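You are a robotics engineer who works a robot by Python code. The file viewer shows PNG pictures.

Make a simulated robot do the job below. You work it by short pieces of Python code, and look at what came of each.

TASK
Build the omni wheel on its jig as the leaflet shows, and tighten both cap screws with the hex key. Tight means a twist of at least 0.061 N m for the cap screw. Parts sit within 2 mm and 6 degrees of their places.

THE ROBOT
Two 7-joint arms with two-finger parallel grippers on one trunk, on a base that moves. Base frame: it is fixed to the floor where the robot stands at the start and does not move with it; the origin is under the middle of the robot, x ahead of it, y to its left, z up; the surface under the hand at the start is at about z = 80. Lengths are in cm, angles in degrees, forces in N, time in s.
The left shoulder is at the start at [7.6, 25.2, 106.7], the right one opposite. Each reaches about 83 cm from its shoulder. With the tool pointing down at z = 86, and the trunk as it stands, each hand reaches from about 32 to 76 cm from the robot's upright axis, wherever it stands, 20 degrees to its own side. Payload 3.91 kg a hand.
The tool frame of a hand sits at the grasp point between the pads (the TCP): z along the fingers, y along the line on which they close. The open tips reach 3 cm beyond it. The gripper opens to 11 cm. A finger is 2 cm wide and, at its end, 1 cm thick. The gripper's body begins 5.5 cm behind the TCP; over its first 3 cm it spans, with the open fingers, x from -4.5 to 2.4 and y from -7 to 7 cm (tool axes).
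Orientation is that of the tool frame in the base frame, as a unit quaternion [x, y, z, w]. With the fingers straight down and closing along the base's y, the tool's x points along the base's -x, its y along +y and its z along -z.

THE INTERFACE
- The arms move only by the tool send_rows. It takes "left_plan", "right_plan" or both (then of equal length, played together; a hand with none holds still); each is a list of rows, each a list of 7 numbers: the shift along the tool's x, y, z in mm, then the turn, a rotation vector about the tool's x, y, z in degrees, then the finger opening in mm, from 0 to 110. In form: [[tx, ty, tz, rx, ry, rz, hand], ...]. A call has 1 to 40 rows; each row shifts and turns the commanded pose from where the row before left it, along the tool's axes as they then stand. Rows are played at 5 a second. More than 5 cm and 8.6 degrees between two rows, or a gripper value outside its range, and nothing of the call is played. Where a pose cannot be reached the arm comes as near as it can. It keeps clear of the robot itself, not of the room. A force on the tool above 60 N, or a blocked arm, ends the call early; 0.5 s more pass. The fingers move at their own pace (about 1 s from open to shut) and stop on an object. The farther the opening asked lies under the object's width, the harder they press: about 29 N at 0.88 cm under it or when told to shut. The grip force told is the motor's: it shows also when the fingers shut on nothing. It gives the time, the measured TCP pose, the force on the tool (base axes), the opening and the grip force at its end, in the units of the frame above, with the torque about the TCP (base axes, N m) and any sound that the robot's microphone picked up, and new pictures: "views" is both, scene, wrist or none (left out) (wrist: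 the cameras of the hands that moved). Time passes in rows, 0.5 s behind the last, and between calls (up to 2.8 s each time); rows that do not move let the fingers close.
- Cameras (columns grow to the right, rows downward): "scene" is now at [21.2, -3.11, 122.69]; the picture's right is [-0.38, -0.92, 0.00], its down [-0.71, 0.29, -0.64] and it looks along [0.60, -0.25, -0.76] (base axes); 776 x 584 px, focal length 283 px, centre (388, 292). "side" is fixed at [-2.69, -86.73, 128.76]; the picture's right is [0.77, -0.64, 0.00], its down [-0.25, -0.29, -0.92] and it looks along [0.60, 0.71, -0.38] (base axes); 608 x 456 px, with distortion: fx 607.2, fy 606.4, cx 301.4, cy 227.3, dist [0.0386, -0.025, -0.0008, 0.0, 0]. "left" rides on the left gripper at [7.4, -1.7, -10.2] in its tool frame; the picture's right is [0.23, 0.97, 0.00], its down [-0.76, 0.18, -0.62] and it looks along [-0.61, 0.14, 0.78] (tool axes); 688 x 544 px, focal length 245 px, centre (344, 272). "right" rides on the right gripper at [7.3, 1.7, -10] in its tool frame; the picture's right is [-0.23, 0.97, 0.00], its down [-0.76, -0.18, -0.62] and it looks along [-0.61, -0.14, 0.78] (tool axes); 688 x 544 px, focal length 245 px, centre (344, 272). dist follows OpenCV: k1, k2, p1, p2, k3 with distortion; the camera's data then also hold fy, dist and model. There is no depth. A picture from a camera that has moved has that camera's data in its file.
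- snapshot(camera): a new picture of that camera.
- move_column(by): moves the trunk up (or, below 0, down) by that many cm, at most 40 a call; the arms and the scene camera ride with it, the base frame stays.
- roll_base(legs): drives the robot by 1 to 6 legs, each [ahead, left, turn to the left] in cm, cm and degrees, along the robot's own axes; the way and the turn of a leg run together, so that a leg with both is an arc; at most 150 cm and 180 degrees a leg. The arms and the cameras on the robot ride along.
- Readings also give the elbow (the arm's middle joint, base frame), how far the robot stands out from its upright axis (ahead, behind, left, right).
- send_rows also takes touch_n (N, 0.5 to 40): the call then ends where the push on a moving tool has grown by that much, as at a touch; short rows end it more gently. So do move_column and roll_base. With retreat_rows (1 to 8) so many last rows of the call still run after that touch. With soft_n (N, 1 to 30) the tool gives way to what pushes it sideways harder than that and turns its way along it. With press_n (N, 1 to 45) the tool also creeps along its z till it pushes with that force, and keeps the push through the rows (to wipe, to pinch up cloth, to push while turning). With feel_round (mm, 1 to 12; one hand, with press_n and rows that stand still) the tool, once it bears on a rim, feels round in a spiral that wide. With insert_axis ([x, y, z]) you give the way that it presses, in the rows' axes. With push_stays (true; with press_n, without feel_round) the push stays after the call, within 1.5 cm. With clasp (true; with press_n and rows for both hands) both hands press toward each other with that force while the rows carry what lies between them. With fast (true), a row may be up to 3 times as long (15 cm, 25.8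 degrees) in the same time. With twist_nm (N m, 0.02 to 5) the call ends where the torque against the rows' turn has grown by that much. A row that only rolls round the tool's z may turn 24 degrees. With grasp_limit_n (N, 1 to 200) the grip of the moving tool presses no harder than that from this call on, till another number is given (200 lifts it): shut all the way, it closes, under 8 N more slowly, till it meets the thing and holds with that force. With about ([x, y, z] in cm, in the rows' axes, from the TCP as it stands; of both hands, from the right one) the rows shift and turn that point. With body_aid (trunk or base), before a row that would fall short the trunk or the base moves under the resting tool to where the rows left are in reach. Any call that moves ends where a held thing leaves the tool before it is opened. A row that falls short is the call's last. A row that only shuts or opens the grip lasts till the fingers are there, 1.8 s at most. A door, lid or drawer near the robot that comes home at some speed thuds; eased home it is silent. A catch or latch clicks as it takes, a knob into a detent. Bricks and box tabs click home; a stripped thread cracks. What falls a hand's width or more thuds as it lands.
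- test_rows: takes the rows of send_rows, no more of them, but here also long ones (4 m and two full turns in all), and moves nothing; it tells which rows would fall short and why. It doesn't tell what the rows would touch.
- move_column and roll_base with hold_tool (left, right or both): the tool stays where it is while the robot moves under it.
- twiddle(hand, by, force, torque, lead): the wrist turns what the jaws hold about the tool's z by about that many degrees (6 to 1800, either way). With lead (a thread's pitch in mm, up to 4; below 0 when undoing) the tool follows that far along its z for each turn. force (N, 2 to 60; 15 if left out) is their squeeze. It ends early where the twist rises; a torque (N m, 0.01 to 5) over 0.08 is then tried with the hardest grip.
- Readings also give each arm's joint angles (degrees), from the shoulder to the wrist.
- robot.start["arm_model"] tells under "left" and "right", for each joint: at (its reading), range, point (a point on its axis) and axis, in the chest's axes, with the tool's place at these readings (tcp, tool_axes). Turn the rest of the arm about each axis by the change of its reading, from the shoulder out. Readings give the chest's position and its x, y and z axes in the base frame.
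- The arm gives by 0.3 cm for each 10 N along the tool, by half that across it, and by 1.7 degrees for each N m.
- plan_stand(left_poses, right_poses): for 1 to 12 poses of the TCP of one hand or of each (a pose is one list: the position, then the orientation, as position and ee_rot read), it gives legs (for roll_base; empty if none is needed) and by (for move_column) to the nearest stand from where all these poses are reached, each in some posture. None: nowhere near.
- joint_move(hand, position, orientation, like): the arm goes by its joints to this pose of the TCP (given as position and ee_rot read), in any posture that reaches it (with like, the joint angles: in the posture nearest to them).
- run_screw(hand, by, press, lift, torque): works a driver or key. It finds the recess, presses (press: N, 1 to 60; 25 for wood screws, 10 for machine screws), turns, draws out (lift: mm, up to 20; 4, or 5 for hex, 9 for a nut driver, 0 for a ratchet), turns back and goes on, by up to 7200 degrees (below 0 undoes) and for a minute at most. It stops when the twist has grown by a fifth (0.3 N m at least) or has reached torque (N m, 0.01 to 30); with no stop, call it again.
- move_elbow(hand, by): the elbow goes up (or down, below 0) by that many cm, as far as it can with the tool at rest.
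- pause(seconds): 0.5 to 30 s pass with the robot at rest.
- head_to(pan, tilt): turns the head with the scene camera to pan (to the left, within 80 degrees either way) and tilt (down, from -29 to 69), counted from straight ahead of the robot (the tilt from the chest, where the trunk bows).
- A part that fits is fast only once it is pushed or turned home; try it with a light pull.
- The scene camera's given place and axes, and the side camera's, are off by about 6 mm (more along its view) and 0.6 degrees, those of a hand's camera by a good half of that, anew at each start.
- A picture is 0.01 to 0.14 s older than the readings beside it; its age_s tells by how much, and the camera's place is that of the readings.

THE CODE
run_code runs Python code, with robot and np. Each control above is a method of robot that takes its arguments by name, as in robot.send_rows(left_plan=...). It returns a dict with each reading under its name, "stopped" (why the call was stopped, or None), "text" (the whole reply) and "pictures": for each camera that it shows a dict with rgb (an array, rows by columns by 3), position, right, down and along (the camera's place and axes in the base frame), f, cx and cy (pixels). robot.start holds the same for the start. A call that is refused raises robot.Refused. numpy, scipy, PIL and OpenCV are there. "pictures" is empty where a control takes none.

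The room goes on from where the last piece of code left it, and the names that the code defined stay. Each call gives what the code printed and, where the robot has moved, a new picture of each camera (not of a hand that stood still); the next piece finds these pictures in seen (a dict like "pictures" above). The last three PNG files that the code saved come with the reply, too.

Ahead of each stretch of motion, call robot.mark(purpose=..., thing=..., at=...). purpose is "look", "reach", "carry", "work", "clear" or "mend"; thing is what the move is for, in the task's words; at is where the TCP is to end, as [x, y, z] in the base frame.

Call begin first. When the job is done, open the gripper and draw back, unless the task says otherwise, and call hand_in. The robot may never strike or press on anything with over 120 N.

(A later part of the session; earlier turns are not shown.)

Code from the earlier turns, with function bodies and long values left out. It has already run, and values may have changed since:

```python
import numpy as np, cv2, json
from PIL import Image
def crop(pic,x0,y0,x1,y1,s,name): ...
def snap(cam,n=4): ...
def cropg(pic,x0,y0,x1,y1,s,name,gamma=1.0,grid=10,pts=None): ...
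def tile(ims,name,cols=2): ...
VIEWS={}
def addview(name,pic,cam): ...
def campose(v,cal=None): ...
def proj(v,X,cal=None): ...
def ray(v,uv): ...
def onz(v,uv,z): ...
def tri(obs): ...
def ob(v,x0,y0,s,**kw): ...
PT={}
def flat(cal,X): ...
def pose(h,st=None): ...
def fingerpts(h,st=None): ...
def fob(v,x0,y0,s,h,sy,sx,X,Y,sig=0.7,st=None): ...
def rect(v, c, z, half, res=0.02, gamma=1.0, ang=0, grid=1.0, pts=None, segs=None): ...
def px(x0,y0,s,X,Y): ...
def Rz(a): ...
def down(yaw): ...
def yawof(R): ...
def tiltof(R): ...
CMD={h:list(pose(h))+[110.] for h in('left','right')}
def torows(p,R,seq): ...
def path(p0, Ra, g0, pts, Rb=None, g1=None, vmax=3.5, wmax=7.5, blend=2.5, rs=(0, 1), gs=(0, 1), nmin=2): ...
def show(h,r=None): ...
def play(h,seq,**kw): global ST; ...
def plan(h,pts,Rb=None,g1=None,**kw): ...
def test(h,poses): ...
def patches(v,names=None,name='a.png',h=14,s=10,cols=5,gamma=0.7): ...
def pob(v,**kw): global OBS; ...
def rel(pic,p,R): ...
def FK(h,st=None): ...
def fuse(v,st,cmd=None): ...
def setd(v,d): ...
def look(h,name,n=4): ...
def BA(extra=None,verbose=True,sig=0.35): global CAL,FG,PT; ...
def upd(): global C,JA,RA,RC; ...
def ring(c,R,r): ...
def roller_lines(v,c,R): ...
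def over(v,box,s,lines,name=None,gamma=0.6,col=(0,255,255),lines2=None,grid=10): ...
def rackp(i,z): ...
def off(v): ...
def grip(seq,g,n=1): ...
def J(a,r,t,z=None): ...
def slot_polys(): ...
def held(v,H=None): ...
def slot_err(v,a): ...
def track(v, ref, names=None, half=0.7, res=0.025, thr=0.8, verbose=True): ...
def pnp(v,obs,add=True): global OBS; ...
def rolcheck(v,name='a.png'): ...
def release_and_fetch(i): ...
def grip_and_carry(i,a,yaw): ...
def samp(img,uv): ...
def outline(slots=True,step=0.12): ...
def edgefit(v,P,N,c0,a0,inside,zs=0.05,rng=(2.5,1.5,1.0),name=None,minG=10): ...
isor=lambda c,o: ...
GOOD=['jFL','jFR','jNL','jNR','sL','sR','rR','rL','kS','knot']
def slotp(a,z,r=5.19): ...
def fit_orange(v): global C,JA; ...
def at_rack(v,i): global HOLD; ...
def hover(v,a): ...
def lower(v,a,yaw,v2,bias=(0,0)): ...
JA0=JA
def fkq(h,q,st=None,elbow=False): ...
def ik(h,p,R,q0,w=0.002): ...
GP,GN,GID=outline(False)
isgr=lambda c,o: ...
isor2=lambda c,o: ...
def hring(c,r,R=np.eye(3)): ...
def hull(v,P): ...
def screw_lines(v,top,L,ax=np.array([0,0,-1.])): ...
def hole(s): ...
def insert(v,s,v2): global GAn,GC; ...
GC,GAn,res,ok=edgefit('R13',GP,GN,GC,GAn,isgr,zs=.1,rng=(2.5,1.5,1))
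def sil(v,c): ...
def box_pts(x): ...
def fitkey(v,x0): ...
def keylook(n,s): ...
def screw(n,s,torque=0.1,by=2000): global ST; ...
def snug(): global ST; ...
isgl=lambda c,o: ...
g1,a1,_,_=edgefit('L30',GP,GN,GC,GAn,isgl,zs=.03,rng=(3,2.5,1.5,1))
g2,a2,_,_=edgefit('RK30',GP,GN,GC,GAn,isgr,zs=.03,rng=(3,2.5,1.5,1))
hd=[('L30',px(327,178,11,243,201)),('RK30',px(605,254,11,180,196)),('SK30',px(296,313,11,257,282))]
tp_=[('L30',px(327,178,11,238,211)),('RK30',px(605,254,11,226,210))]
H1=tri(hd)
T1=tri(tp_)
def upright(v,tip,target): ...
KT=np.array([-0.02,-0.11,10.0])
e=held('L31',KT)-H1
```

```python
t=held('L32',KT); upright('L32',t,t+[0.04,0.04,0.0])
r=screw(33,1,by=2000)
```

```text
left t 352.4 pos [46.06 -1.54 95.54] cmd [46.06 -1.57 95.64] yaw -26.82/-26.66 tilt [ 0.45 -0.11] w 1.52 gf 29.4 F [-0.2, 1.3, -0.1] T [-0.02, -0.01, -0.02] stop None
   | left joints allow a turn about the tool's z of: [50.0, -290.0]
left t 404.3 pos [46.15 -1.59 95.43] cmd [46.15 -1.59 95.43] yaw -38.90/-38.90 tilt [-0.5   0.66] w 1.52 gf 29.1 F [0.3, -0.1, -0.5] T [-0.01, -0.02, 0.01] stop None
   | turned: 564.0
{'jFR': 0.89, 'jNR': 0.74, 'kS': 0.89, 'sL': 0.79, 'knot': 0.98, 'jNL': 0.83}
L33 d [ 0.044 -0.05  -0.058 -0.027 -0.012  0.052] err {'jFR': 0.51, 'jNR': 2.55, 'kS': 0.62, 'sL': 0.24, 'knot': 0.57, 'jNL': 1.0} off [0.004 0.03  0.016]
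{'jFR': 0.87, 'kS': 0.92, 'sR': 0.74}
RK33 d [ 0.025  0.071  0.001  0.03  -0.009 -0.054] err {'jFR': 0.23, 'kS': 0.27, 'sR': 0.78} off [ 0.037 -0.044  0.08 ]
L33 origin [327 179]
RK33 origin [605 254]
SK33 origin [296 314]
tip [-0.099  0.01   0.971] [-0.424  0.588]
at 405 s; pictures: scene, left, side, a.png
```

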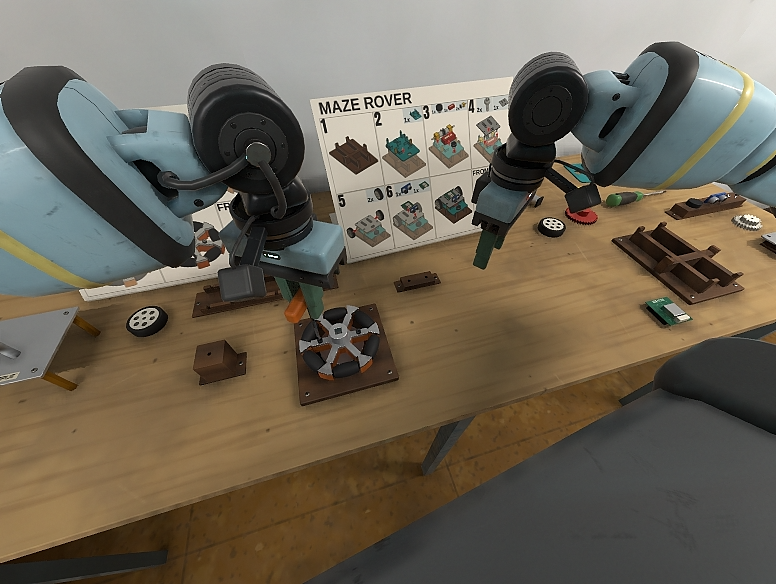

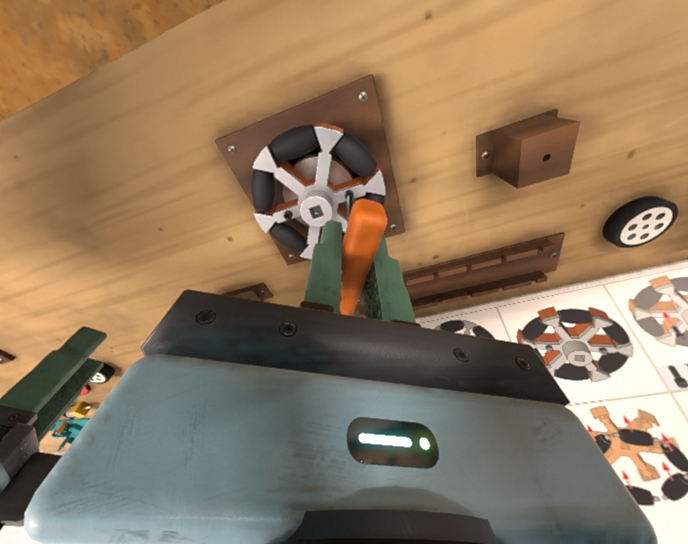

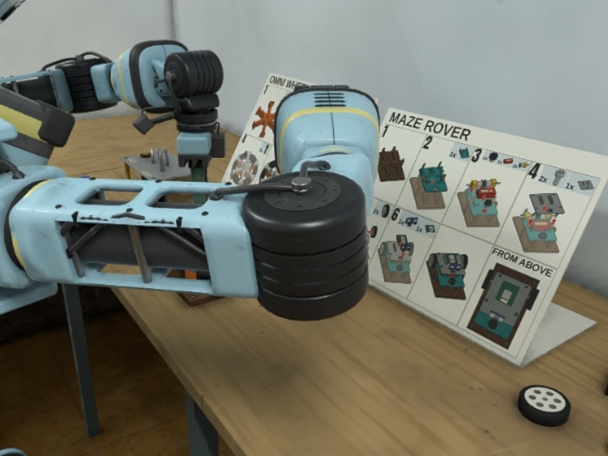

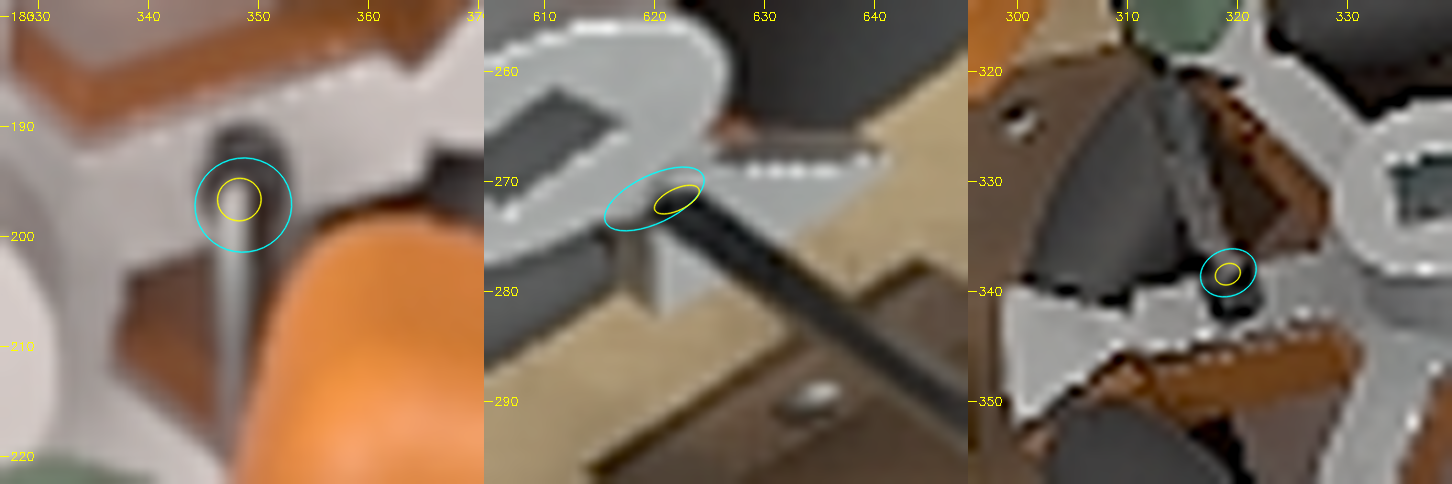

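```python
r=screw(34,1,by=1200)
```

```text
left t 413.6 pos [46.16 -1.56 94.78] cmd [46.16 -1.56 94.78] yaw 91.62/91.62 tilt [ 0.34 -0.97] w 1.52 gf 29.0 F [-0.2, 1.2, 0.1] T [0.02, -0.05, -0.02] stop the twist has grown
   | turned: 104.0
{'jFR': 0.94, 'jNR': 0.86, 'kS': 0.91, 'rR': 0.96, 'knot': 0.98, 'jNL': 0.73}
L34 d [-0.044 -0.034  0.036 -0.004  0.028  0.024] err {'jFR': 0.48, 'jNR': 0.08, 'kS': 0.26, 'rR': 0.3, 'knot': 0.42, 'jNL': 0.41} off [ 0.069 -0.013 -0.011]
{'jFR': 0.88, 'jNR': 0.66, 'kS': 0.9, 'sR': 0.74}
RK34 d [ 0.047  0.075 -0.006  0.027 -0.015 -0.072] err {'jFR': 0.22, 'jNR': 0.12, 'kS': 0.26, 'sR': 0.93} off [ 0.041 -0.051  0.063]
L34 origin [328 182]
RK34 origin [605 254]
SK34 origin [296 314]
tip [ 0.117 -0.081  0.349] [ 0.196 -1.041]
at 414 s; pictures: scene, left, side, a.png
```

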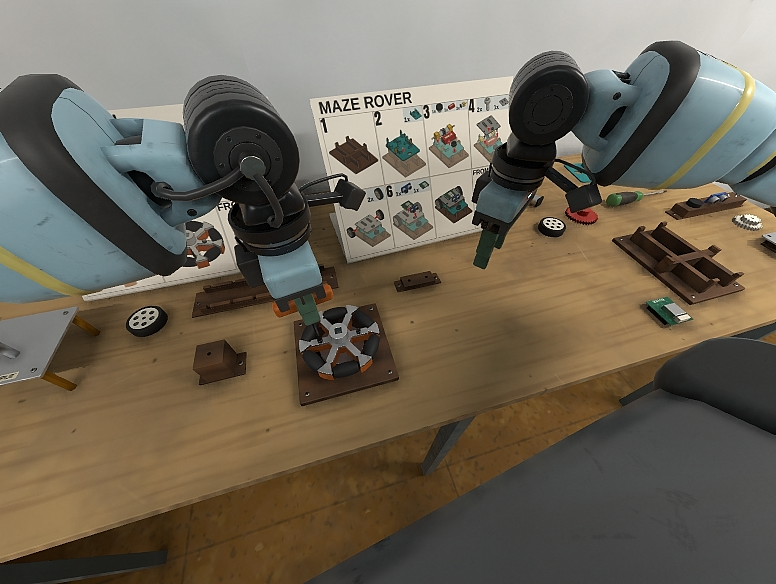

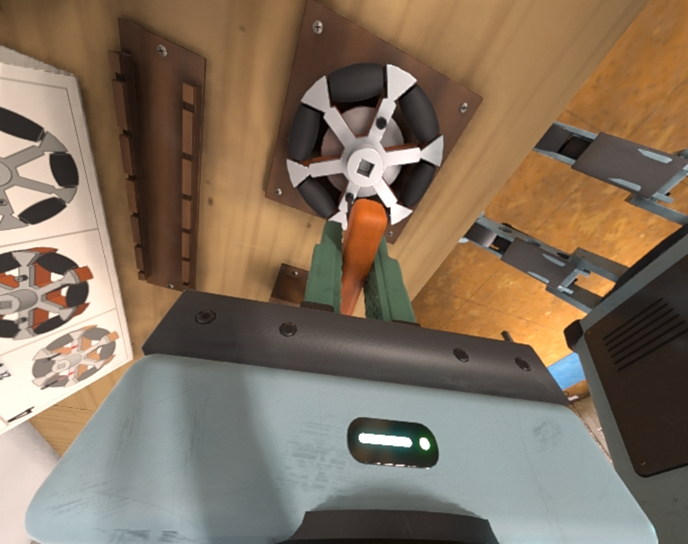

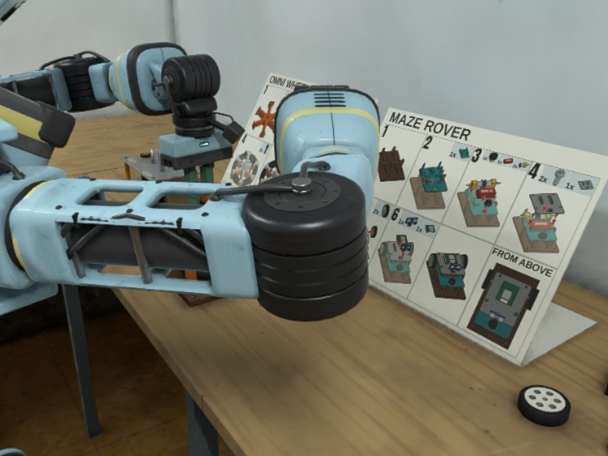

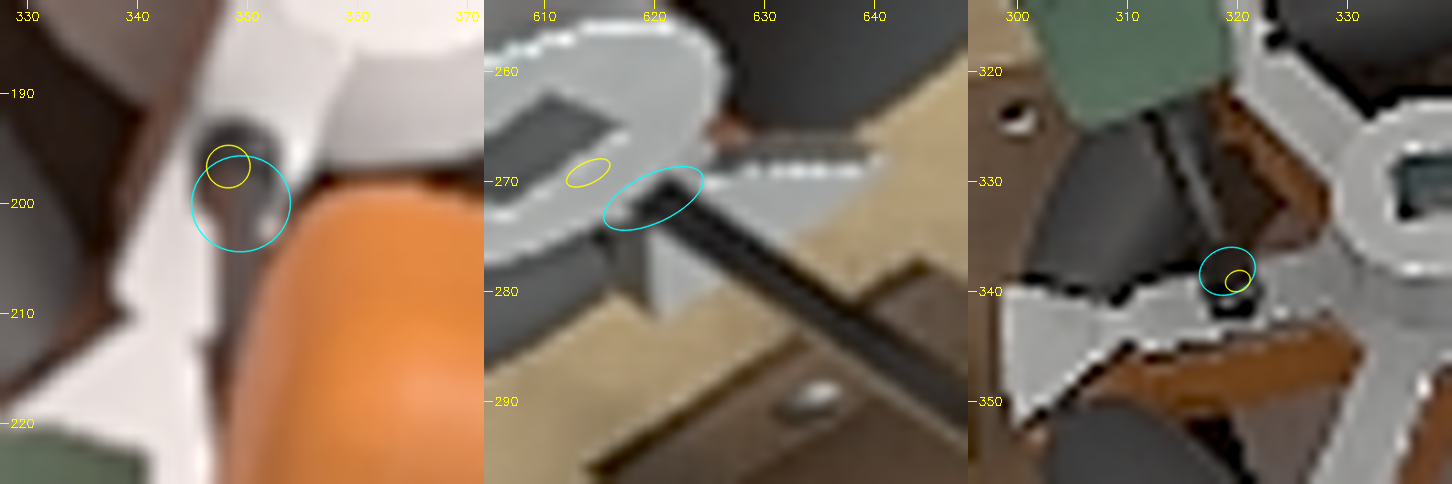

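```python
r=snug()
keylook(35,1)
```

```text
left t 415.9 pos [46.13 -1.6  94.78] cmd [46.13 -1.6  94.78] yaw 85.71/85.71 tilt [ 0.46 -0.83] w 1.52 gf 29.0 F [0.4, 1.1, -0.6] T [0.03, -0.02, 0.07] stop stopped in row 6 (left hand): the torque grew by the amount asked; the commanded pose is now the measured one
   | left joints allow a turn about the tool's z of: [160.0, -180.0]
   | stopped in row 6 (left hand): the torque grew by the amount asked; the commanded pose is now the measured one
turned 5.915968250295521
{'jFR': 0.93, 'jNR': 0.88, 'kS': 0.75, 'rR': 0.93, 'knot': 0.98, 'jNL': 0.8}
L35 d [-0.01  -0.004  0.038  0.009  0.006  0.021] err {'jFR': 0.52, 'jNR': 0.34, 'kS': 0.17, 'rR': 0.24, 'knot': 0.39, 'jNL': 0.58} off [ 0.052  0.002 -0.025]
{'jFR': 0.87, 'kS': 0.92, 'sR': 0.76, 'jNL': 0.6}
RK35 d [ 0.018  0.098  0.017  0.029  0.004 -0.072] err {'jFR': 0.1, 'kS': 0.72, 'sR': 0.66, 'jNL': 0.28} off [ 0.067 -0.064  0.048]
L35 origin [328 182]
RK35 origin [604 254]
SK35 origin [296 314]
tip [ 0.134 -0.106  0.363] [ 0.361 -0.806]
at 416 s; pictures: scene, left, side, a.png
```

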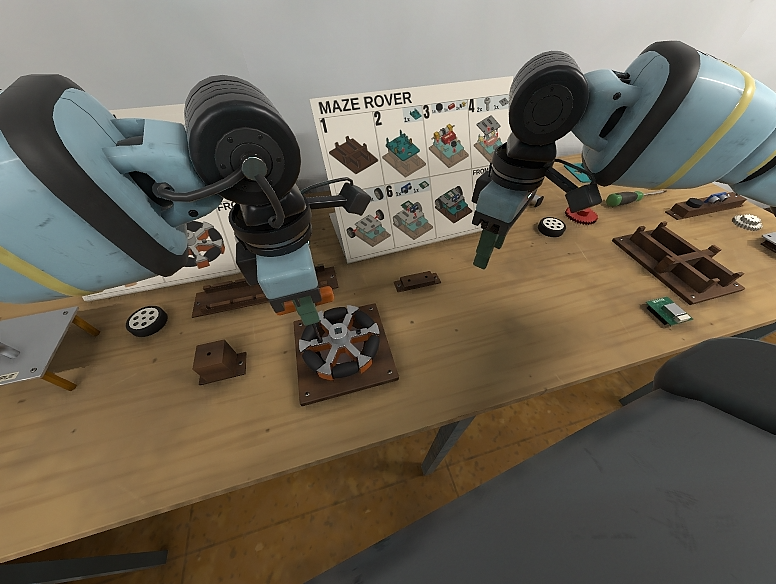

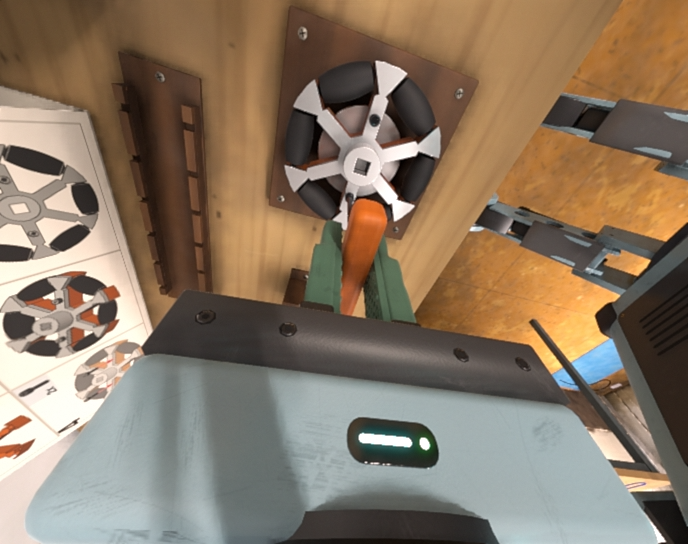

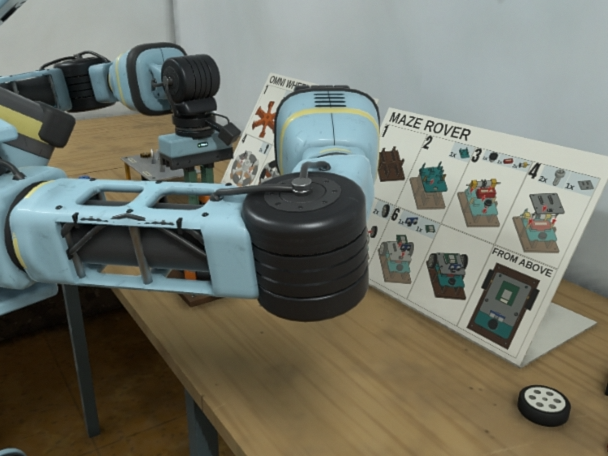

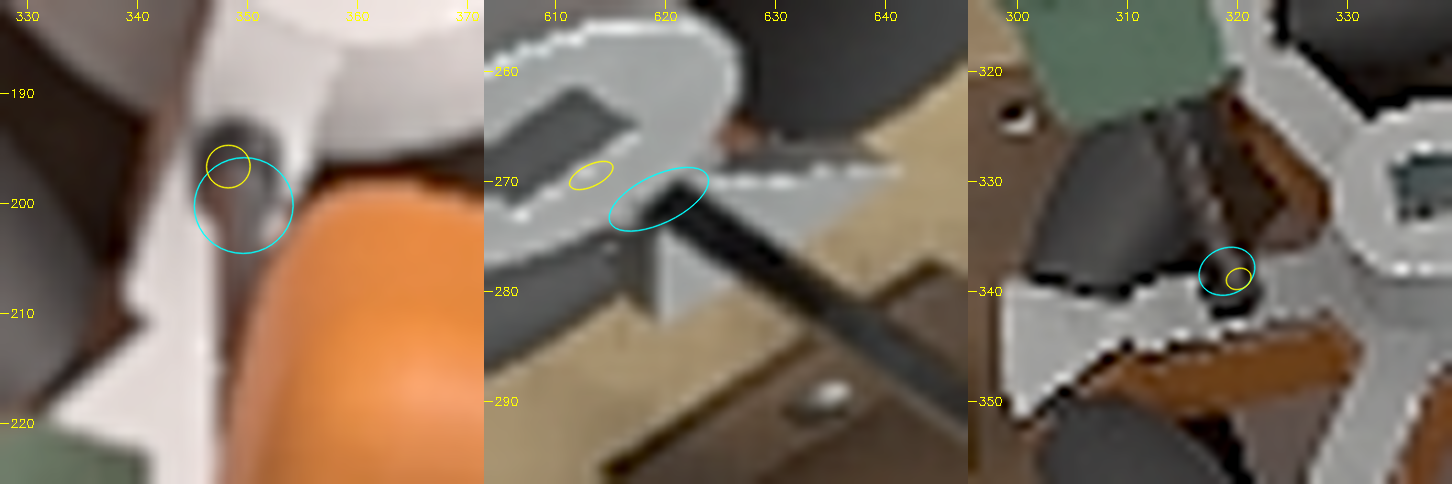

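```python
V=VIEWS['L35']; c=V['tp']; Rc=V['tR']; CMD['left']=[c,Rc,0]
KT=np.array([-0.04,-0.07,10.0])
R1=Rz(2.5)@Rc; Rn=down(97.6); g=PT['kH']+[0.04,0,0.7]-Rn@KT
robot.mark(purpose='carry',thing='hex key',at=[50.1,13.9,90.6])
s1=[(c,R1,0),(c+[0,0,0.25],R1,0),(c+[0,0,0.9],R1,0)]
r=play('left',s1+path(*s1[-1],[np.r_[c[:2],97.8],np.r_[g[:2],97.8],g],Rn,0,vmax=2.5,blend=1.2,rs=(.1,.8)))
look('left','L36'); pnp('L36',track('L36',['L19','L7','L16','L10'],GOOD,thr=.7),add=False); addview('SK36',snap('scene',5),'scene'); look('right','RK36')
ims=[]
for v in('L36','SK36'):
    u=proj(v,PT['kH']+[0,0,.5]).astype(int); print(v,u-22)
    ims.append(over(v,(u[0]-22,u[1]-22,u[0]+22,u[1]+22),15,[proj(v,hring(PT['kH'],.3))],lines2=[proj(v,hring(held('L36',KT),.17))],gamma=.7))
tile(ims,'a.png'); print(held('L36',KT)-PT['kH'],tiltof(VIEWS['L36']['tR']),proj('RK36',PT['kH']))
tile([cropg(VIEWS['SK36'],290,295,390,385,7,None,gamma=.7),cropg(VIEWS['RK36'],510,180,685,310,5,None,gamma=.7)],'b.png')
```

```text
left t 418.8 pos [50.11 13.9  95.67] cmd [50.07 13.86 95.74] yaw 97.54/97.60 tilt [0.16 0.01] w 1.52 gf 28.4 F [1.1, -0.9, -0.5] T [-0.03, -0.01, -0.01] stop None
   | left joints allow a turn about the tool's z of: [160.0, -180.0]
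{'kS': 0.88, 'rL': 0.81}
L36 d [-0.043 -0.039  0.008 -0.019  0.02  -0.03 ] err {'kS': 0.42, 'rL': 0.24} off [-0.001 -0.051  0.023]
L36 [327 174]
SK36 [185 330]
[0.059 0.048 0.677] [ 0.104 -0.017] [681.52  322.897]
at 419 s; pictures: scene, left, side, a.png, b.png
```

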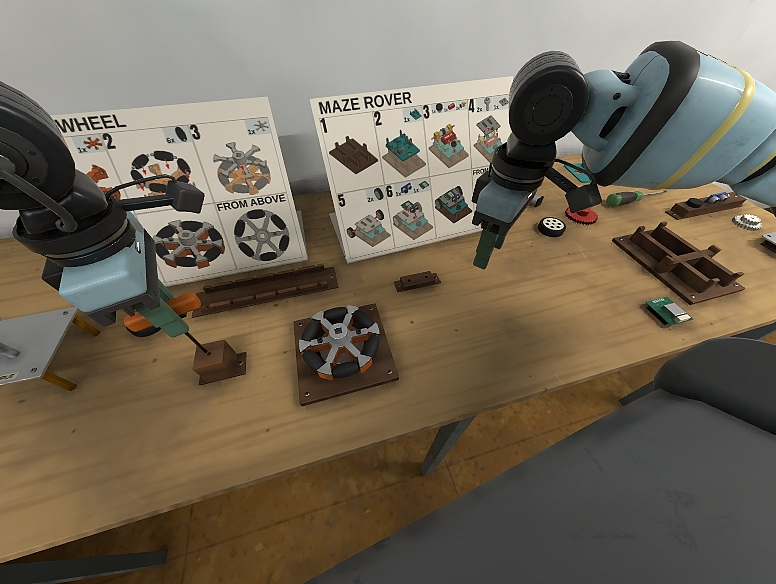

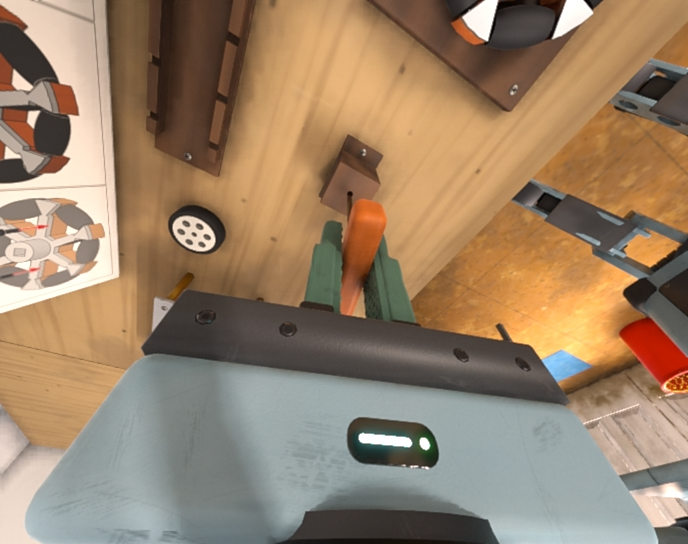

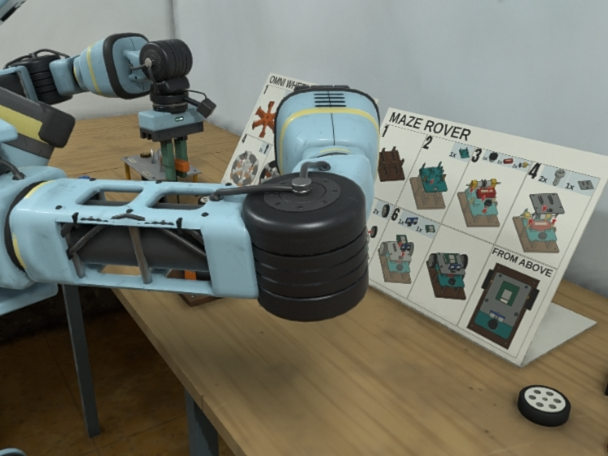

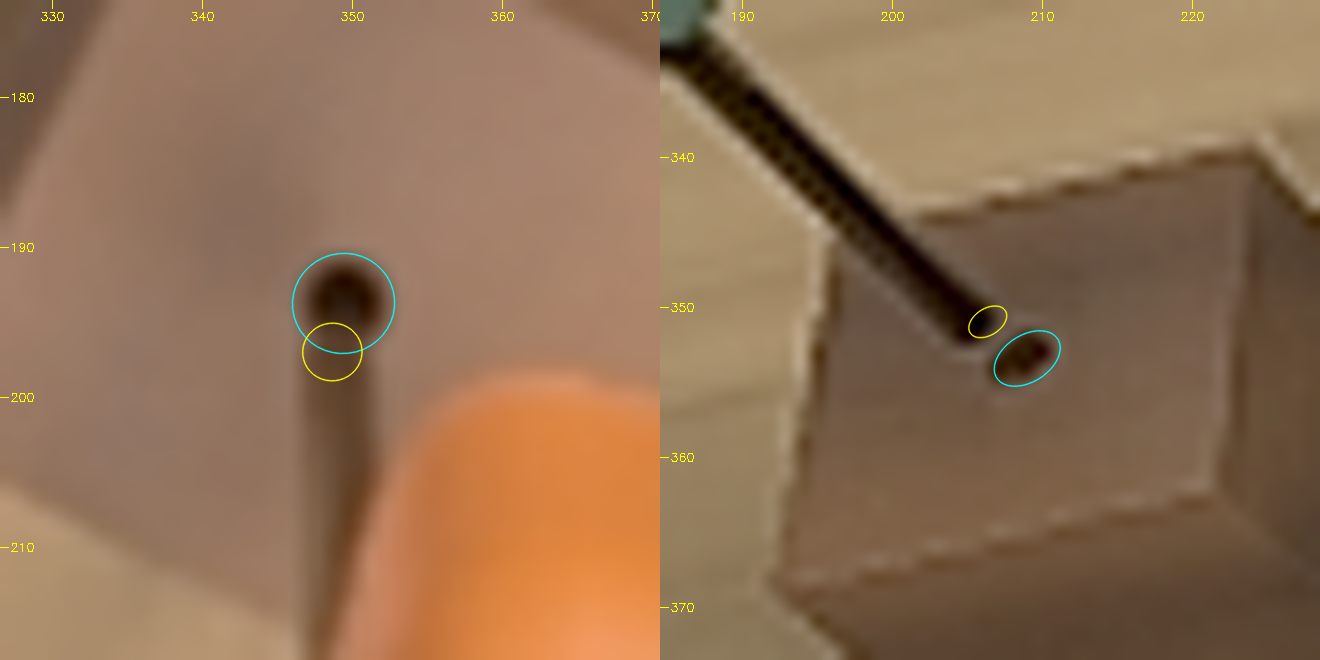

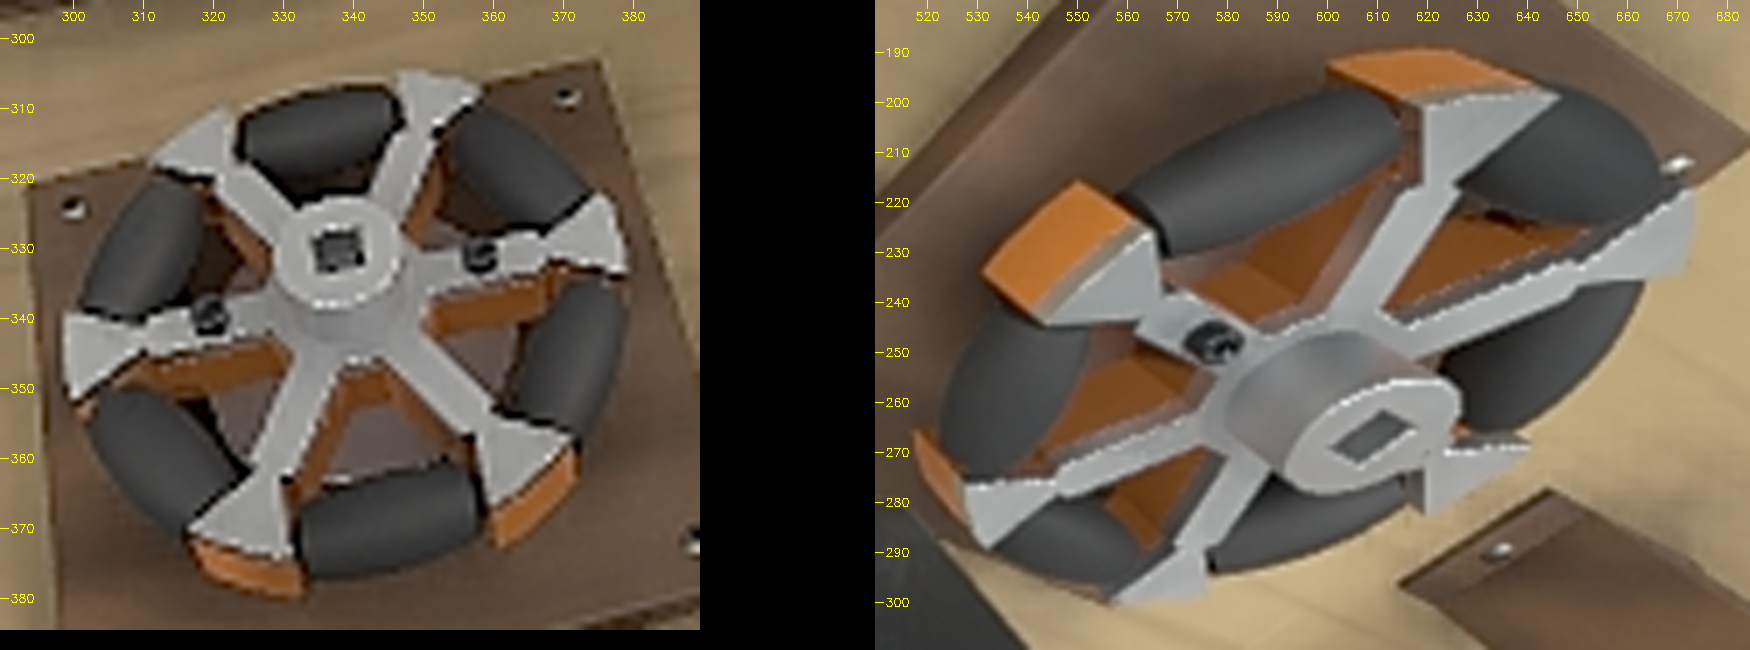

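```python
def lateral(v,c,zs,half=0.55):
    p,_=campose(v); d=(c-p)*[1,1,0]; d/=np.linalg.norm(d); n=np.array([d[1],-d[0],0]); ts=np.arange(-half,half+.001,.01); out=[]
    for z in zs:
        I=np.mean([samp(VIEWS[v]['rgb'],proj(v,c+[0,0,z+dz]+ts[:,None]*n)).mean(1) for dz in(-.06,0,.06)],0)
        k=I.argmin(); l=(I[:8].mean()+I[k])/2; r_=(I[-8:].mean()+I[k])/2
        a=np.nonzero(I[:k+1]<l)[0]; b=np.nonzero(I[k:]<r_)[0]
        out.append(round(float((ts[a[0]]+ts[k+b[-1]])/2),3) if len(a) and len(b) else None)
    print(v,n,dict(zip(zs,out))); return n,out
n1,o1=lateral('L36',PT['kH'],[0,1.2,1.6,2.0,2.4],.42); n2,o2=lateral('SK36',PT['kH'],[0,.9,1.2,1.5,2.5,3,3.5],.7)
lateral('scene0',PT['kH'],[0,.9,1.2,1.5,2.5,3],.7);
```

```text
L36 [0.917 0.398 0.   ] {0: -0.01, 1.2: 0.04, 1.6: 0.04, 2.0: 0.02, 2.4: 0.01}
SK36 [ 0.504 -0.864  0.   ] {0: -0.04, 0.9: -0.12, 1.2: -0.12, 1.5: -0.125, 2.5: -0.11, 3: -0.125, 3.5: -0.13}
scene0 [ 0.506 -0.863  0.   ] {0: -0.02, 0.9: -0.04, 1.2: -0.055, 1.5: -0.065, 2.5: -0.21, 3: -0.03}
at 419 s; pictures: none, as the robot has not moved
```

```python
c,Rc,_=CMD['left']; c=c+[-0.015,-0.095,0]
zs=[95.55,95.35,95.15,94.95,94.7,94.3,93.8,93.3,92.8,92.3,91.8,91.3,90.9,90.7,90.55]
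r=play('left',[(np.r_[c[:2],z],Rc,0) for z in zs],touch_n=3.5)
addview('SK37',snap('scene',4),'scene'); cropg(VIEWS['SK37'],140,295,255,390,8,'a.png',gamma=.7)
```

```text
left t 422.2 pos [50.07 13.84 90.6 ] cmd [50.05 13.77 90.55] yaw 97.54/97.60 tilt [0.16 0.01] w 1.52 gf 28.9 F [-0.5, 0.1, -0.3] T [0.01, -0.04, -0.02] stop None
   | left joints allow a turn about the tool's z of: [160.0, -180.0]
at 422 s; pictures: scene, left, side, a.png
```

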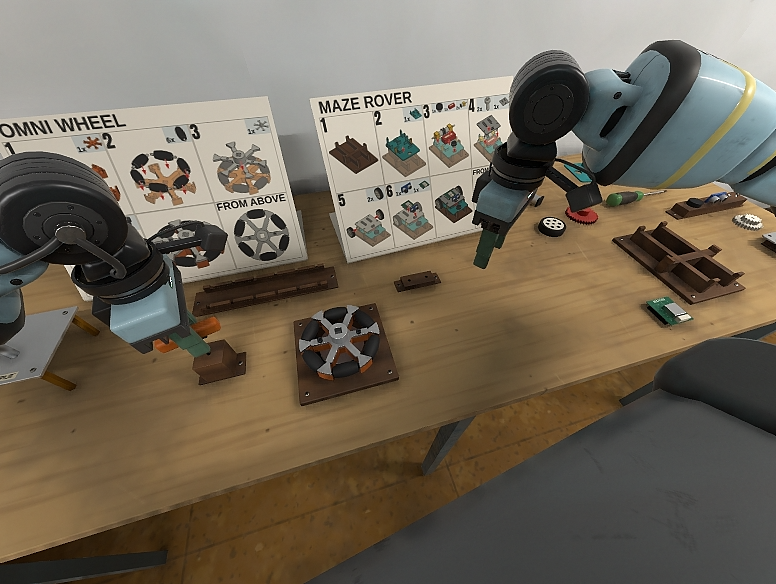

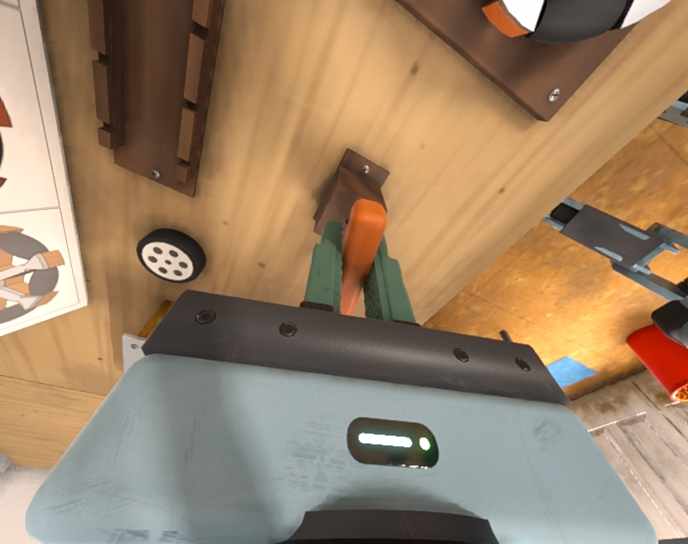

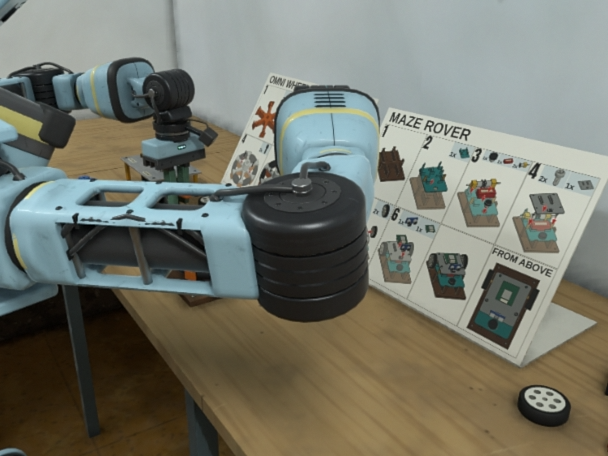

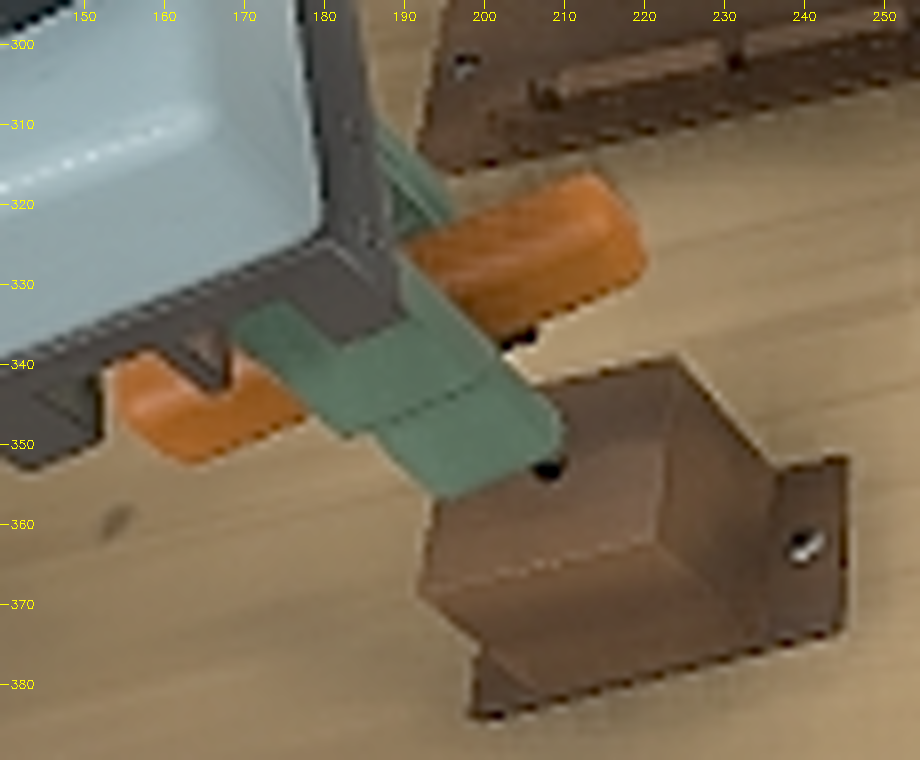

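```python
c,Rc,_=CMD['left']; E=np.array([47,17,103.])
robot.mark(purpose='clear',thing='hex key',at=E.tolist())
s1=[(c,Rc,36)]*2
r=play('left',s1+path(*s1[-1],[np.r_[c[:2],98],E],Rc,60,vmax=2.5,gs=(.1,.9)))
addview('SF',snap('scene',8),'scene'); look('right','RF',6); look('left','LF')
isgs=lambda c,o:(c[:,2]>0.85*c[:,0])&(c[:,0]>110)&(c[:,2]>o[:,2]+15)
ims=[]
for v,b,s_ in(('SF',(290,295,390,385),8),('RF',(510,180,685,310),5)):
    gc,ga,_,_=edgefit(v,GP,GN,GC,GAn,isgs,zs=.03,rng=(2.5,1.5,1)); print(gc-PT['post'],ga-JA0)
    L=sum([screw_lines(v,gc+Rz(ga)@[0,3*k,.5],.5)[1:2] for k in(-1,1)],[])
    L2=[roller_lines(v,gc+Rz(ga+a)@[5.19,0,-.76],Rz(ga+a+90))[0] for a in range(0,360,60)]
    ims.append(over(v,b,s_,L,lines2=L2,gamma=.7))
tile(ims,'a.png')
```

```text
left t 424.9 pos [ 47.11  17.14 102.86] cmd [ 47.  17. 103.] yaw 97.70/97.60 tilt [-0.09  0.08] w 6.03 gf 0.1 F [-0.1, 0.3, 0.5] T [0.02, 0.02, 0.01] stop None
   | left joints allow a turn about the tool's z of: [160.0, -190.0]
SF edgefit [ 0.034  0.013  0.009 -0.88 ] n 447 rms 0.21 mean -0.04
[-0.004  0.023 -0.806] -0.707742404622218
RF edgefit [-0.043 -0.079  0.067 -0.769] n 471 rms 0.23 mean 0.0
[-0.081 -0.069 -0.748] -0.5971041313396741
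at 425 s; pictures: scene, left, side, a.png
```

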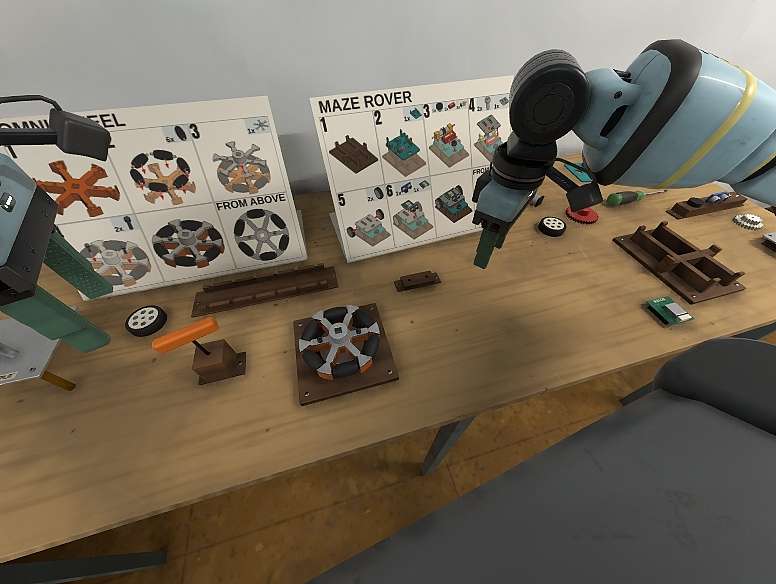

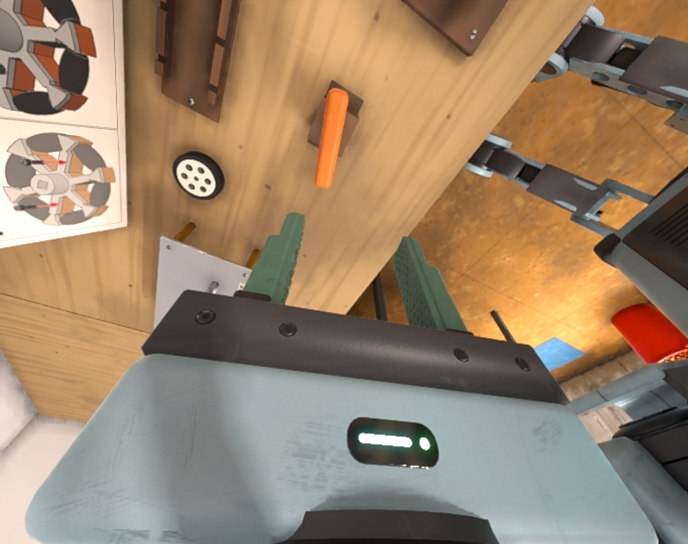

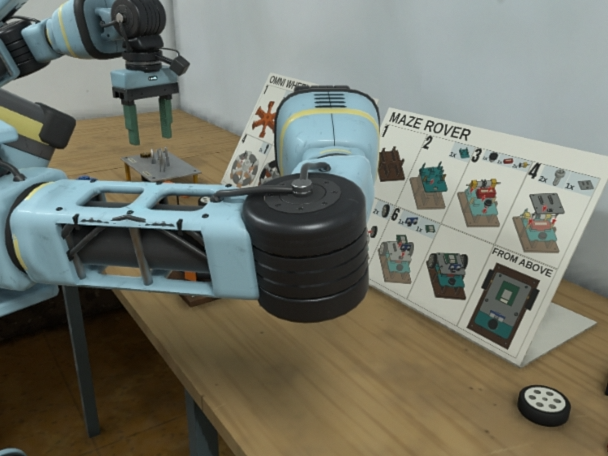

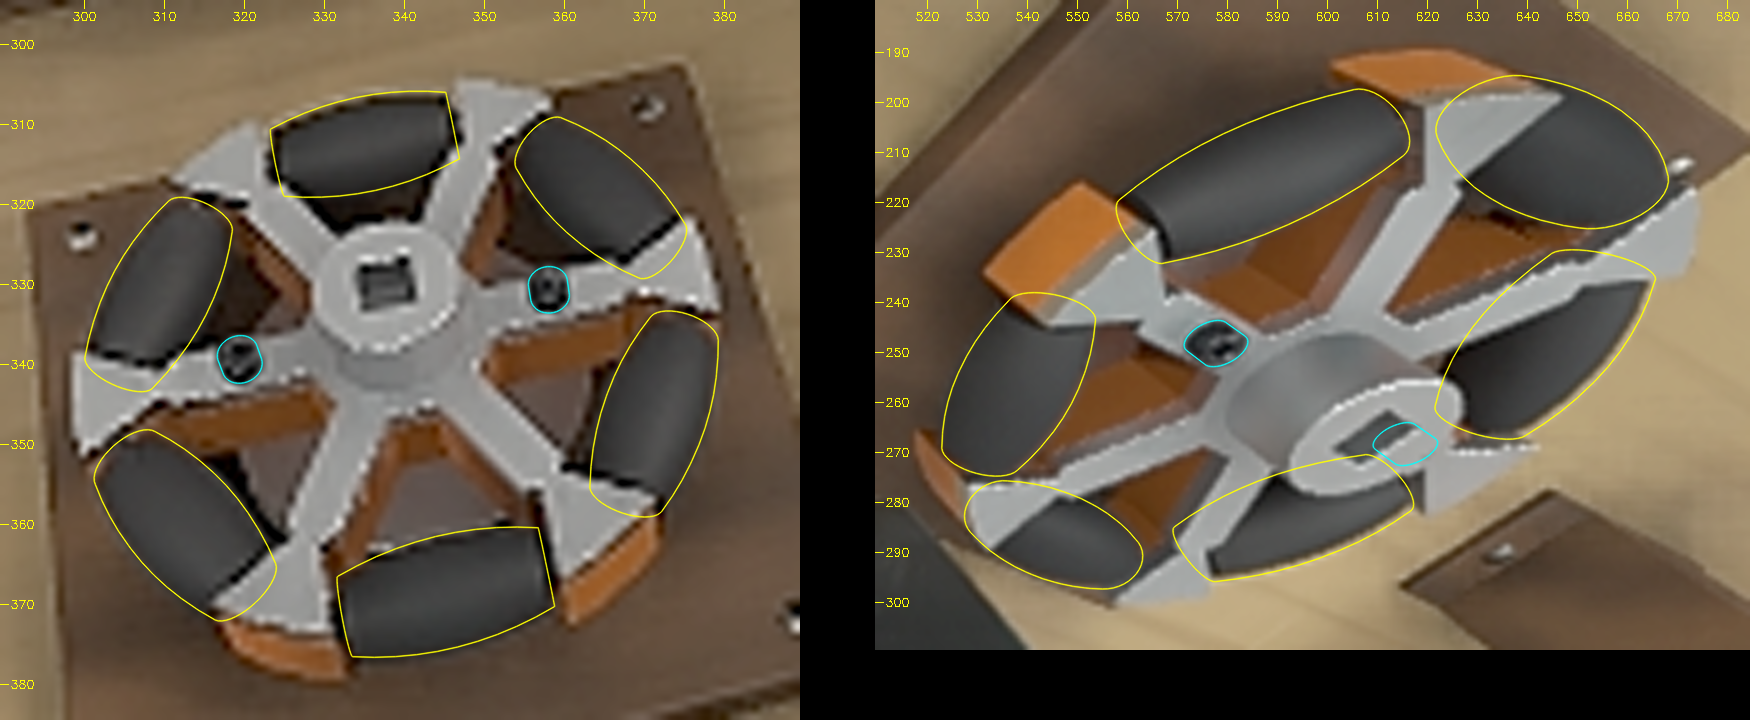

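Request:
hand_in()

```text
Handed in.
```

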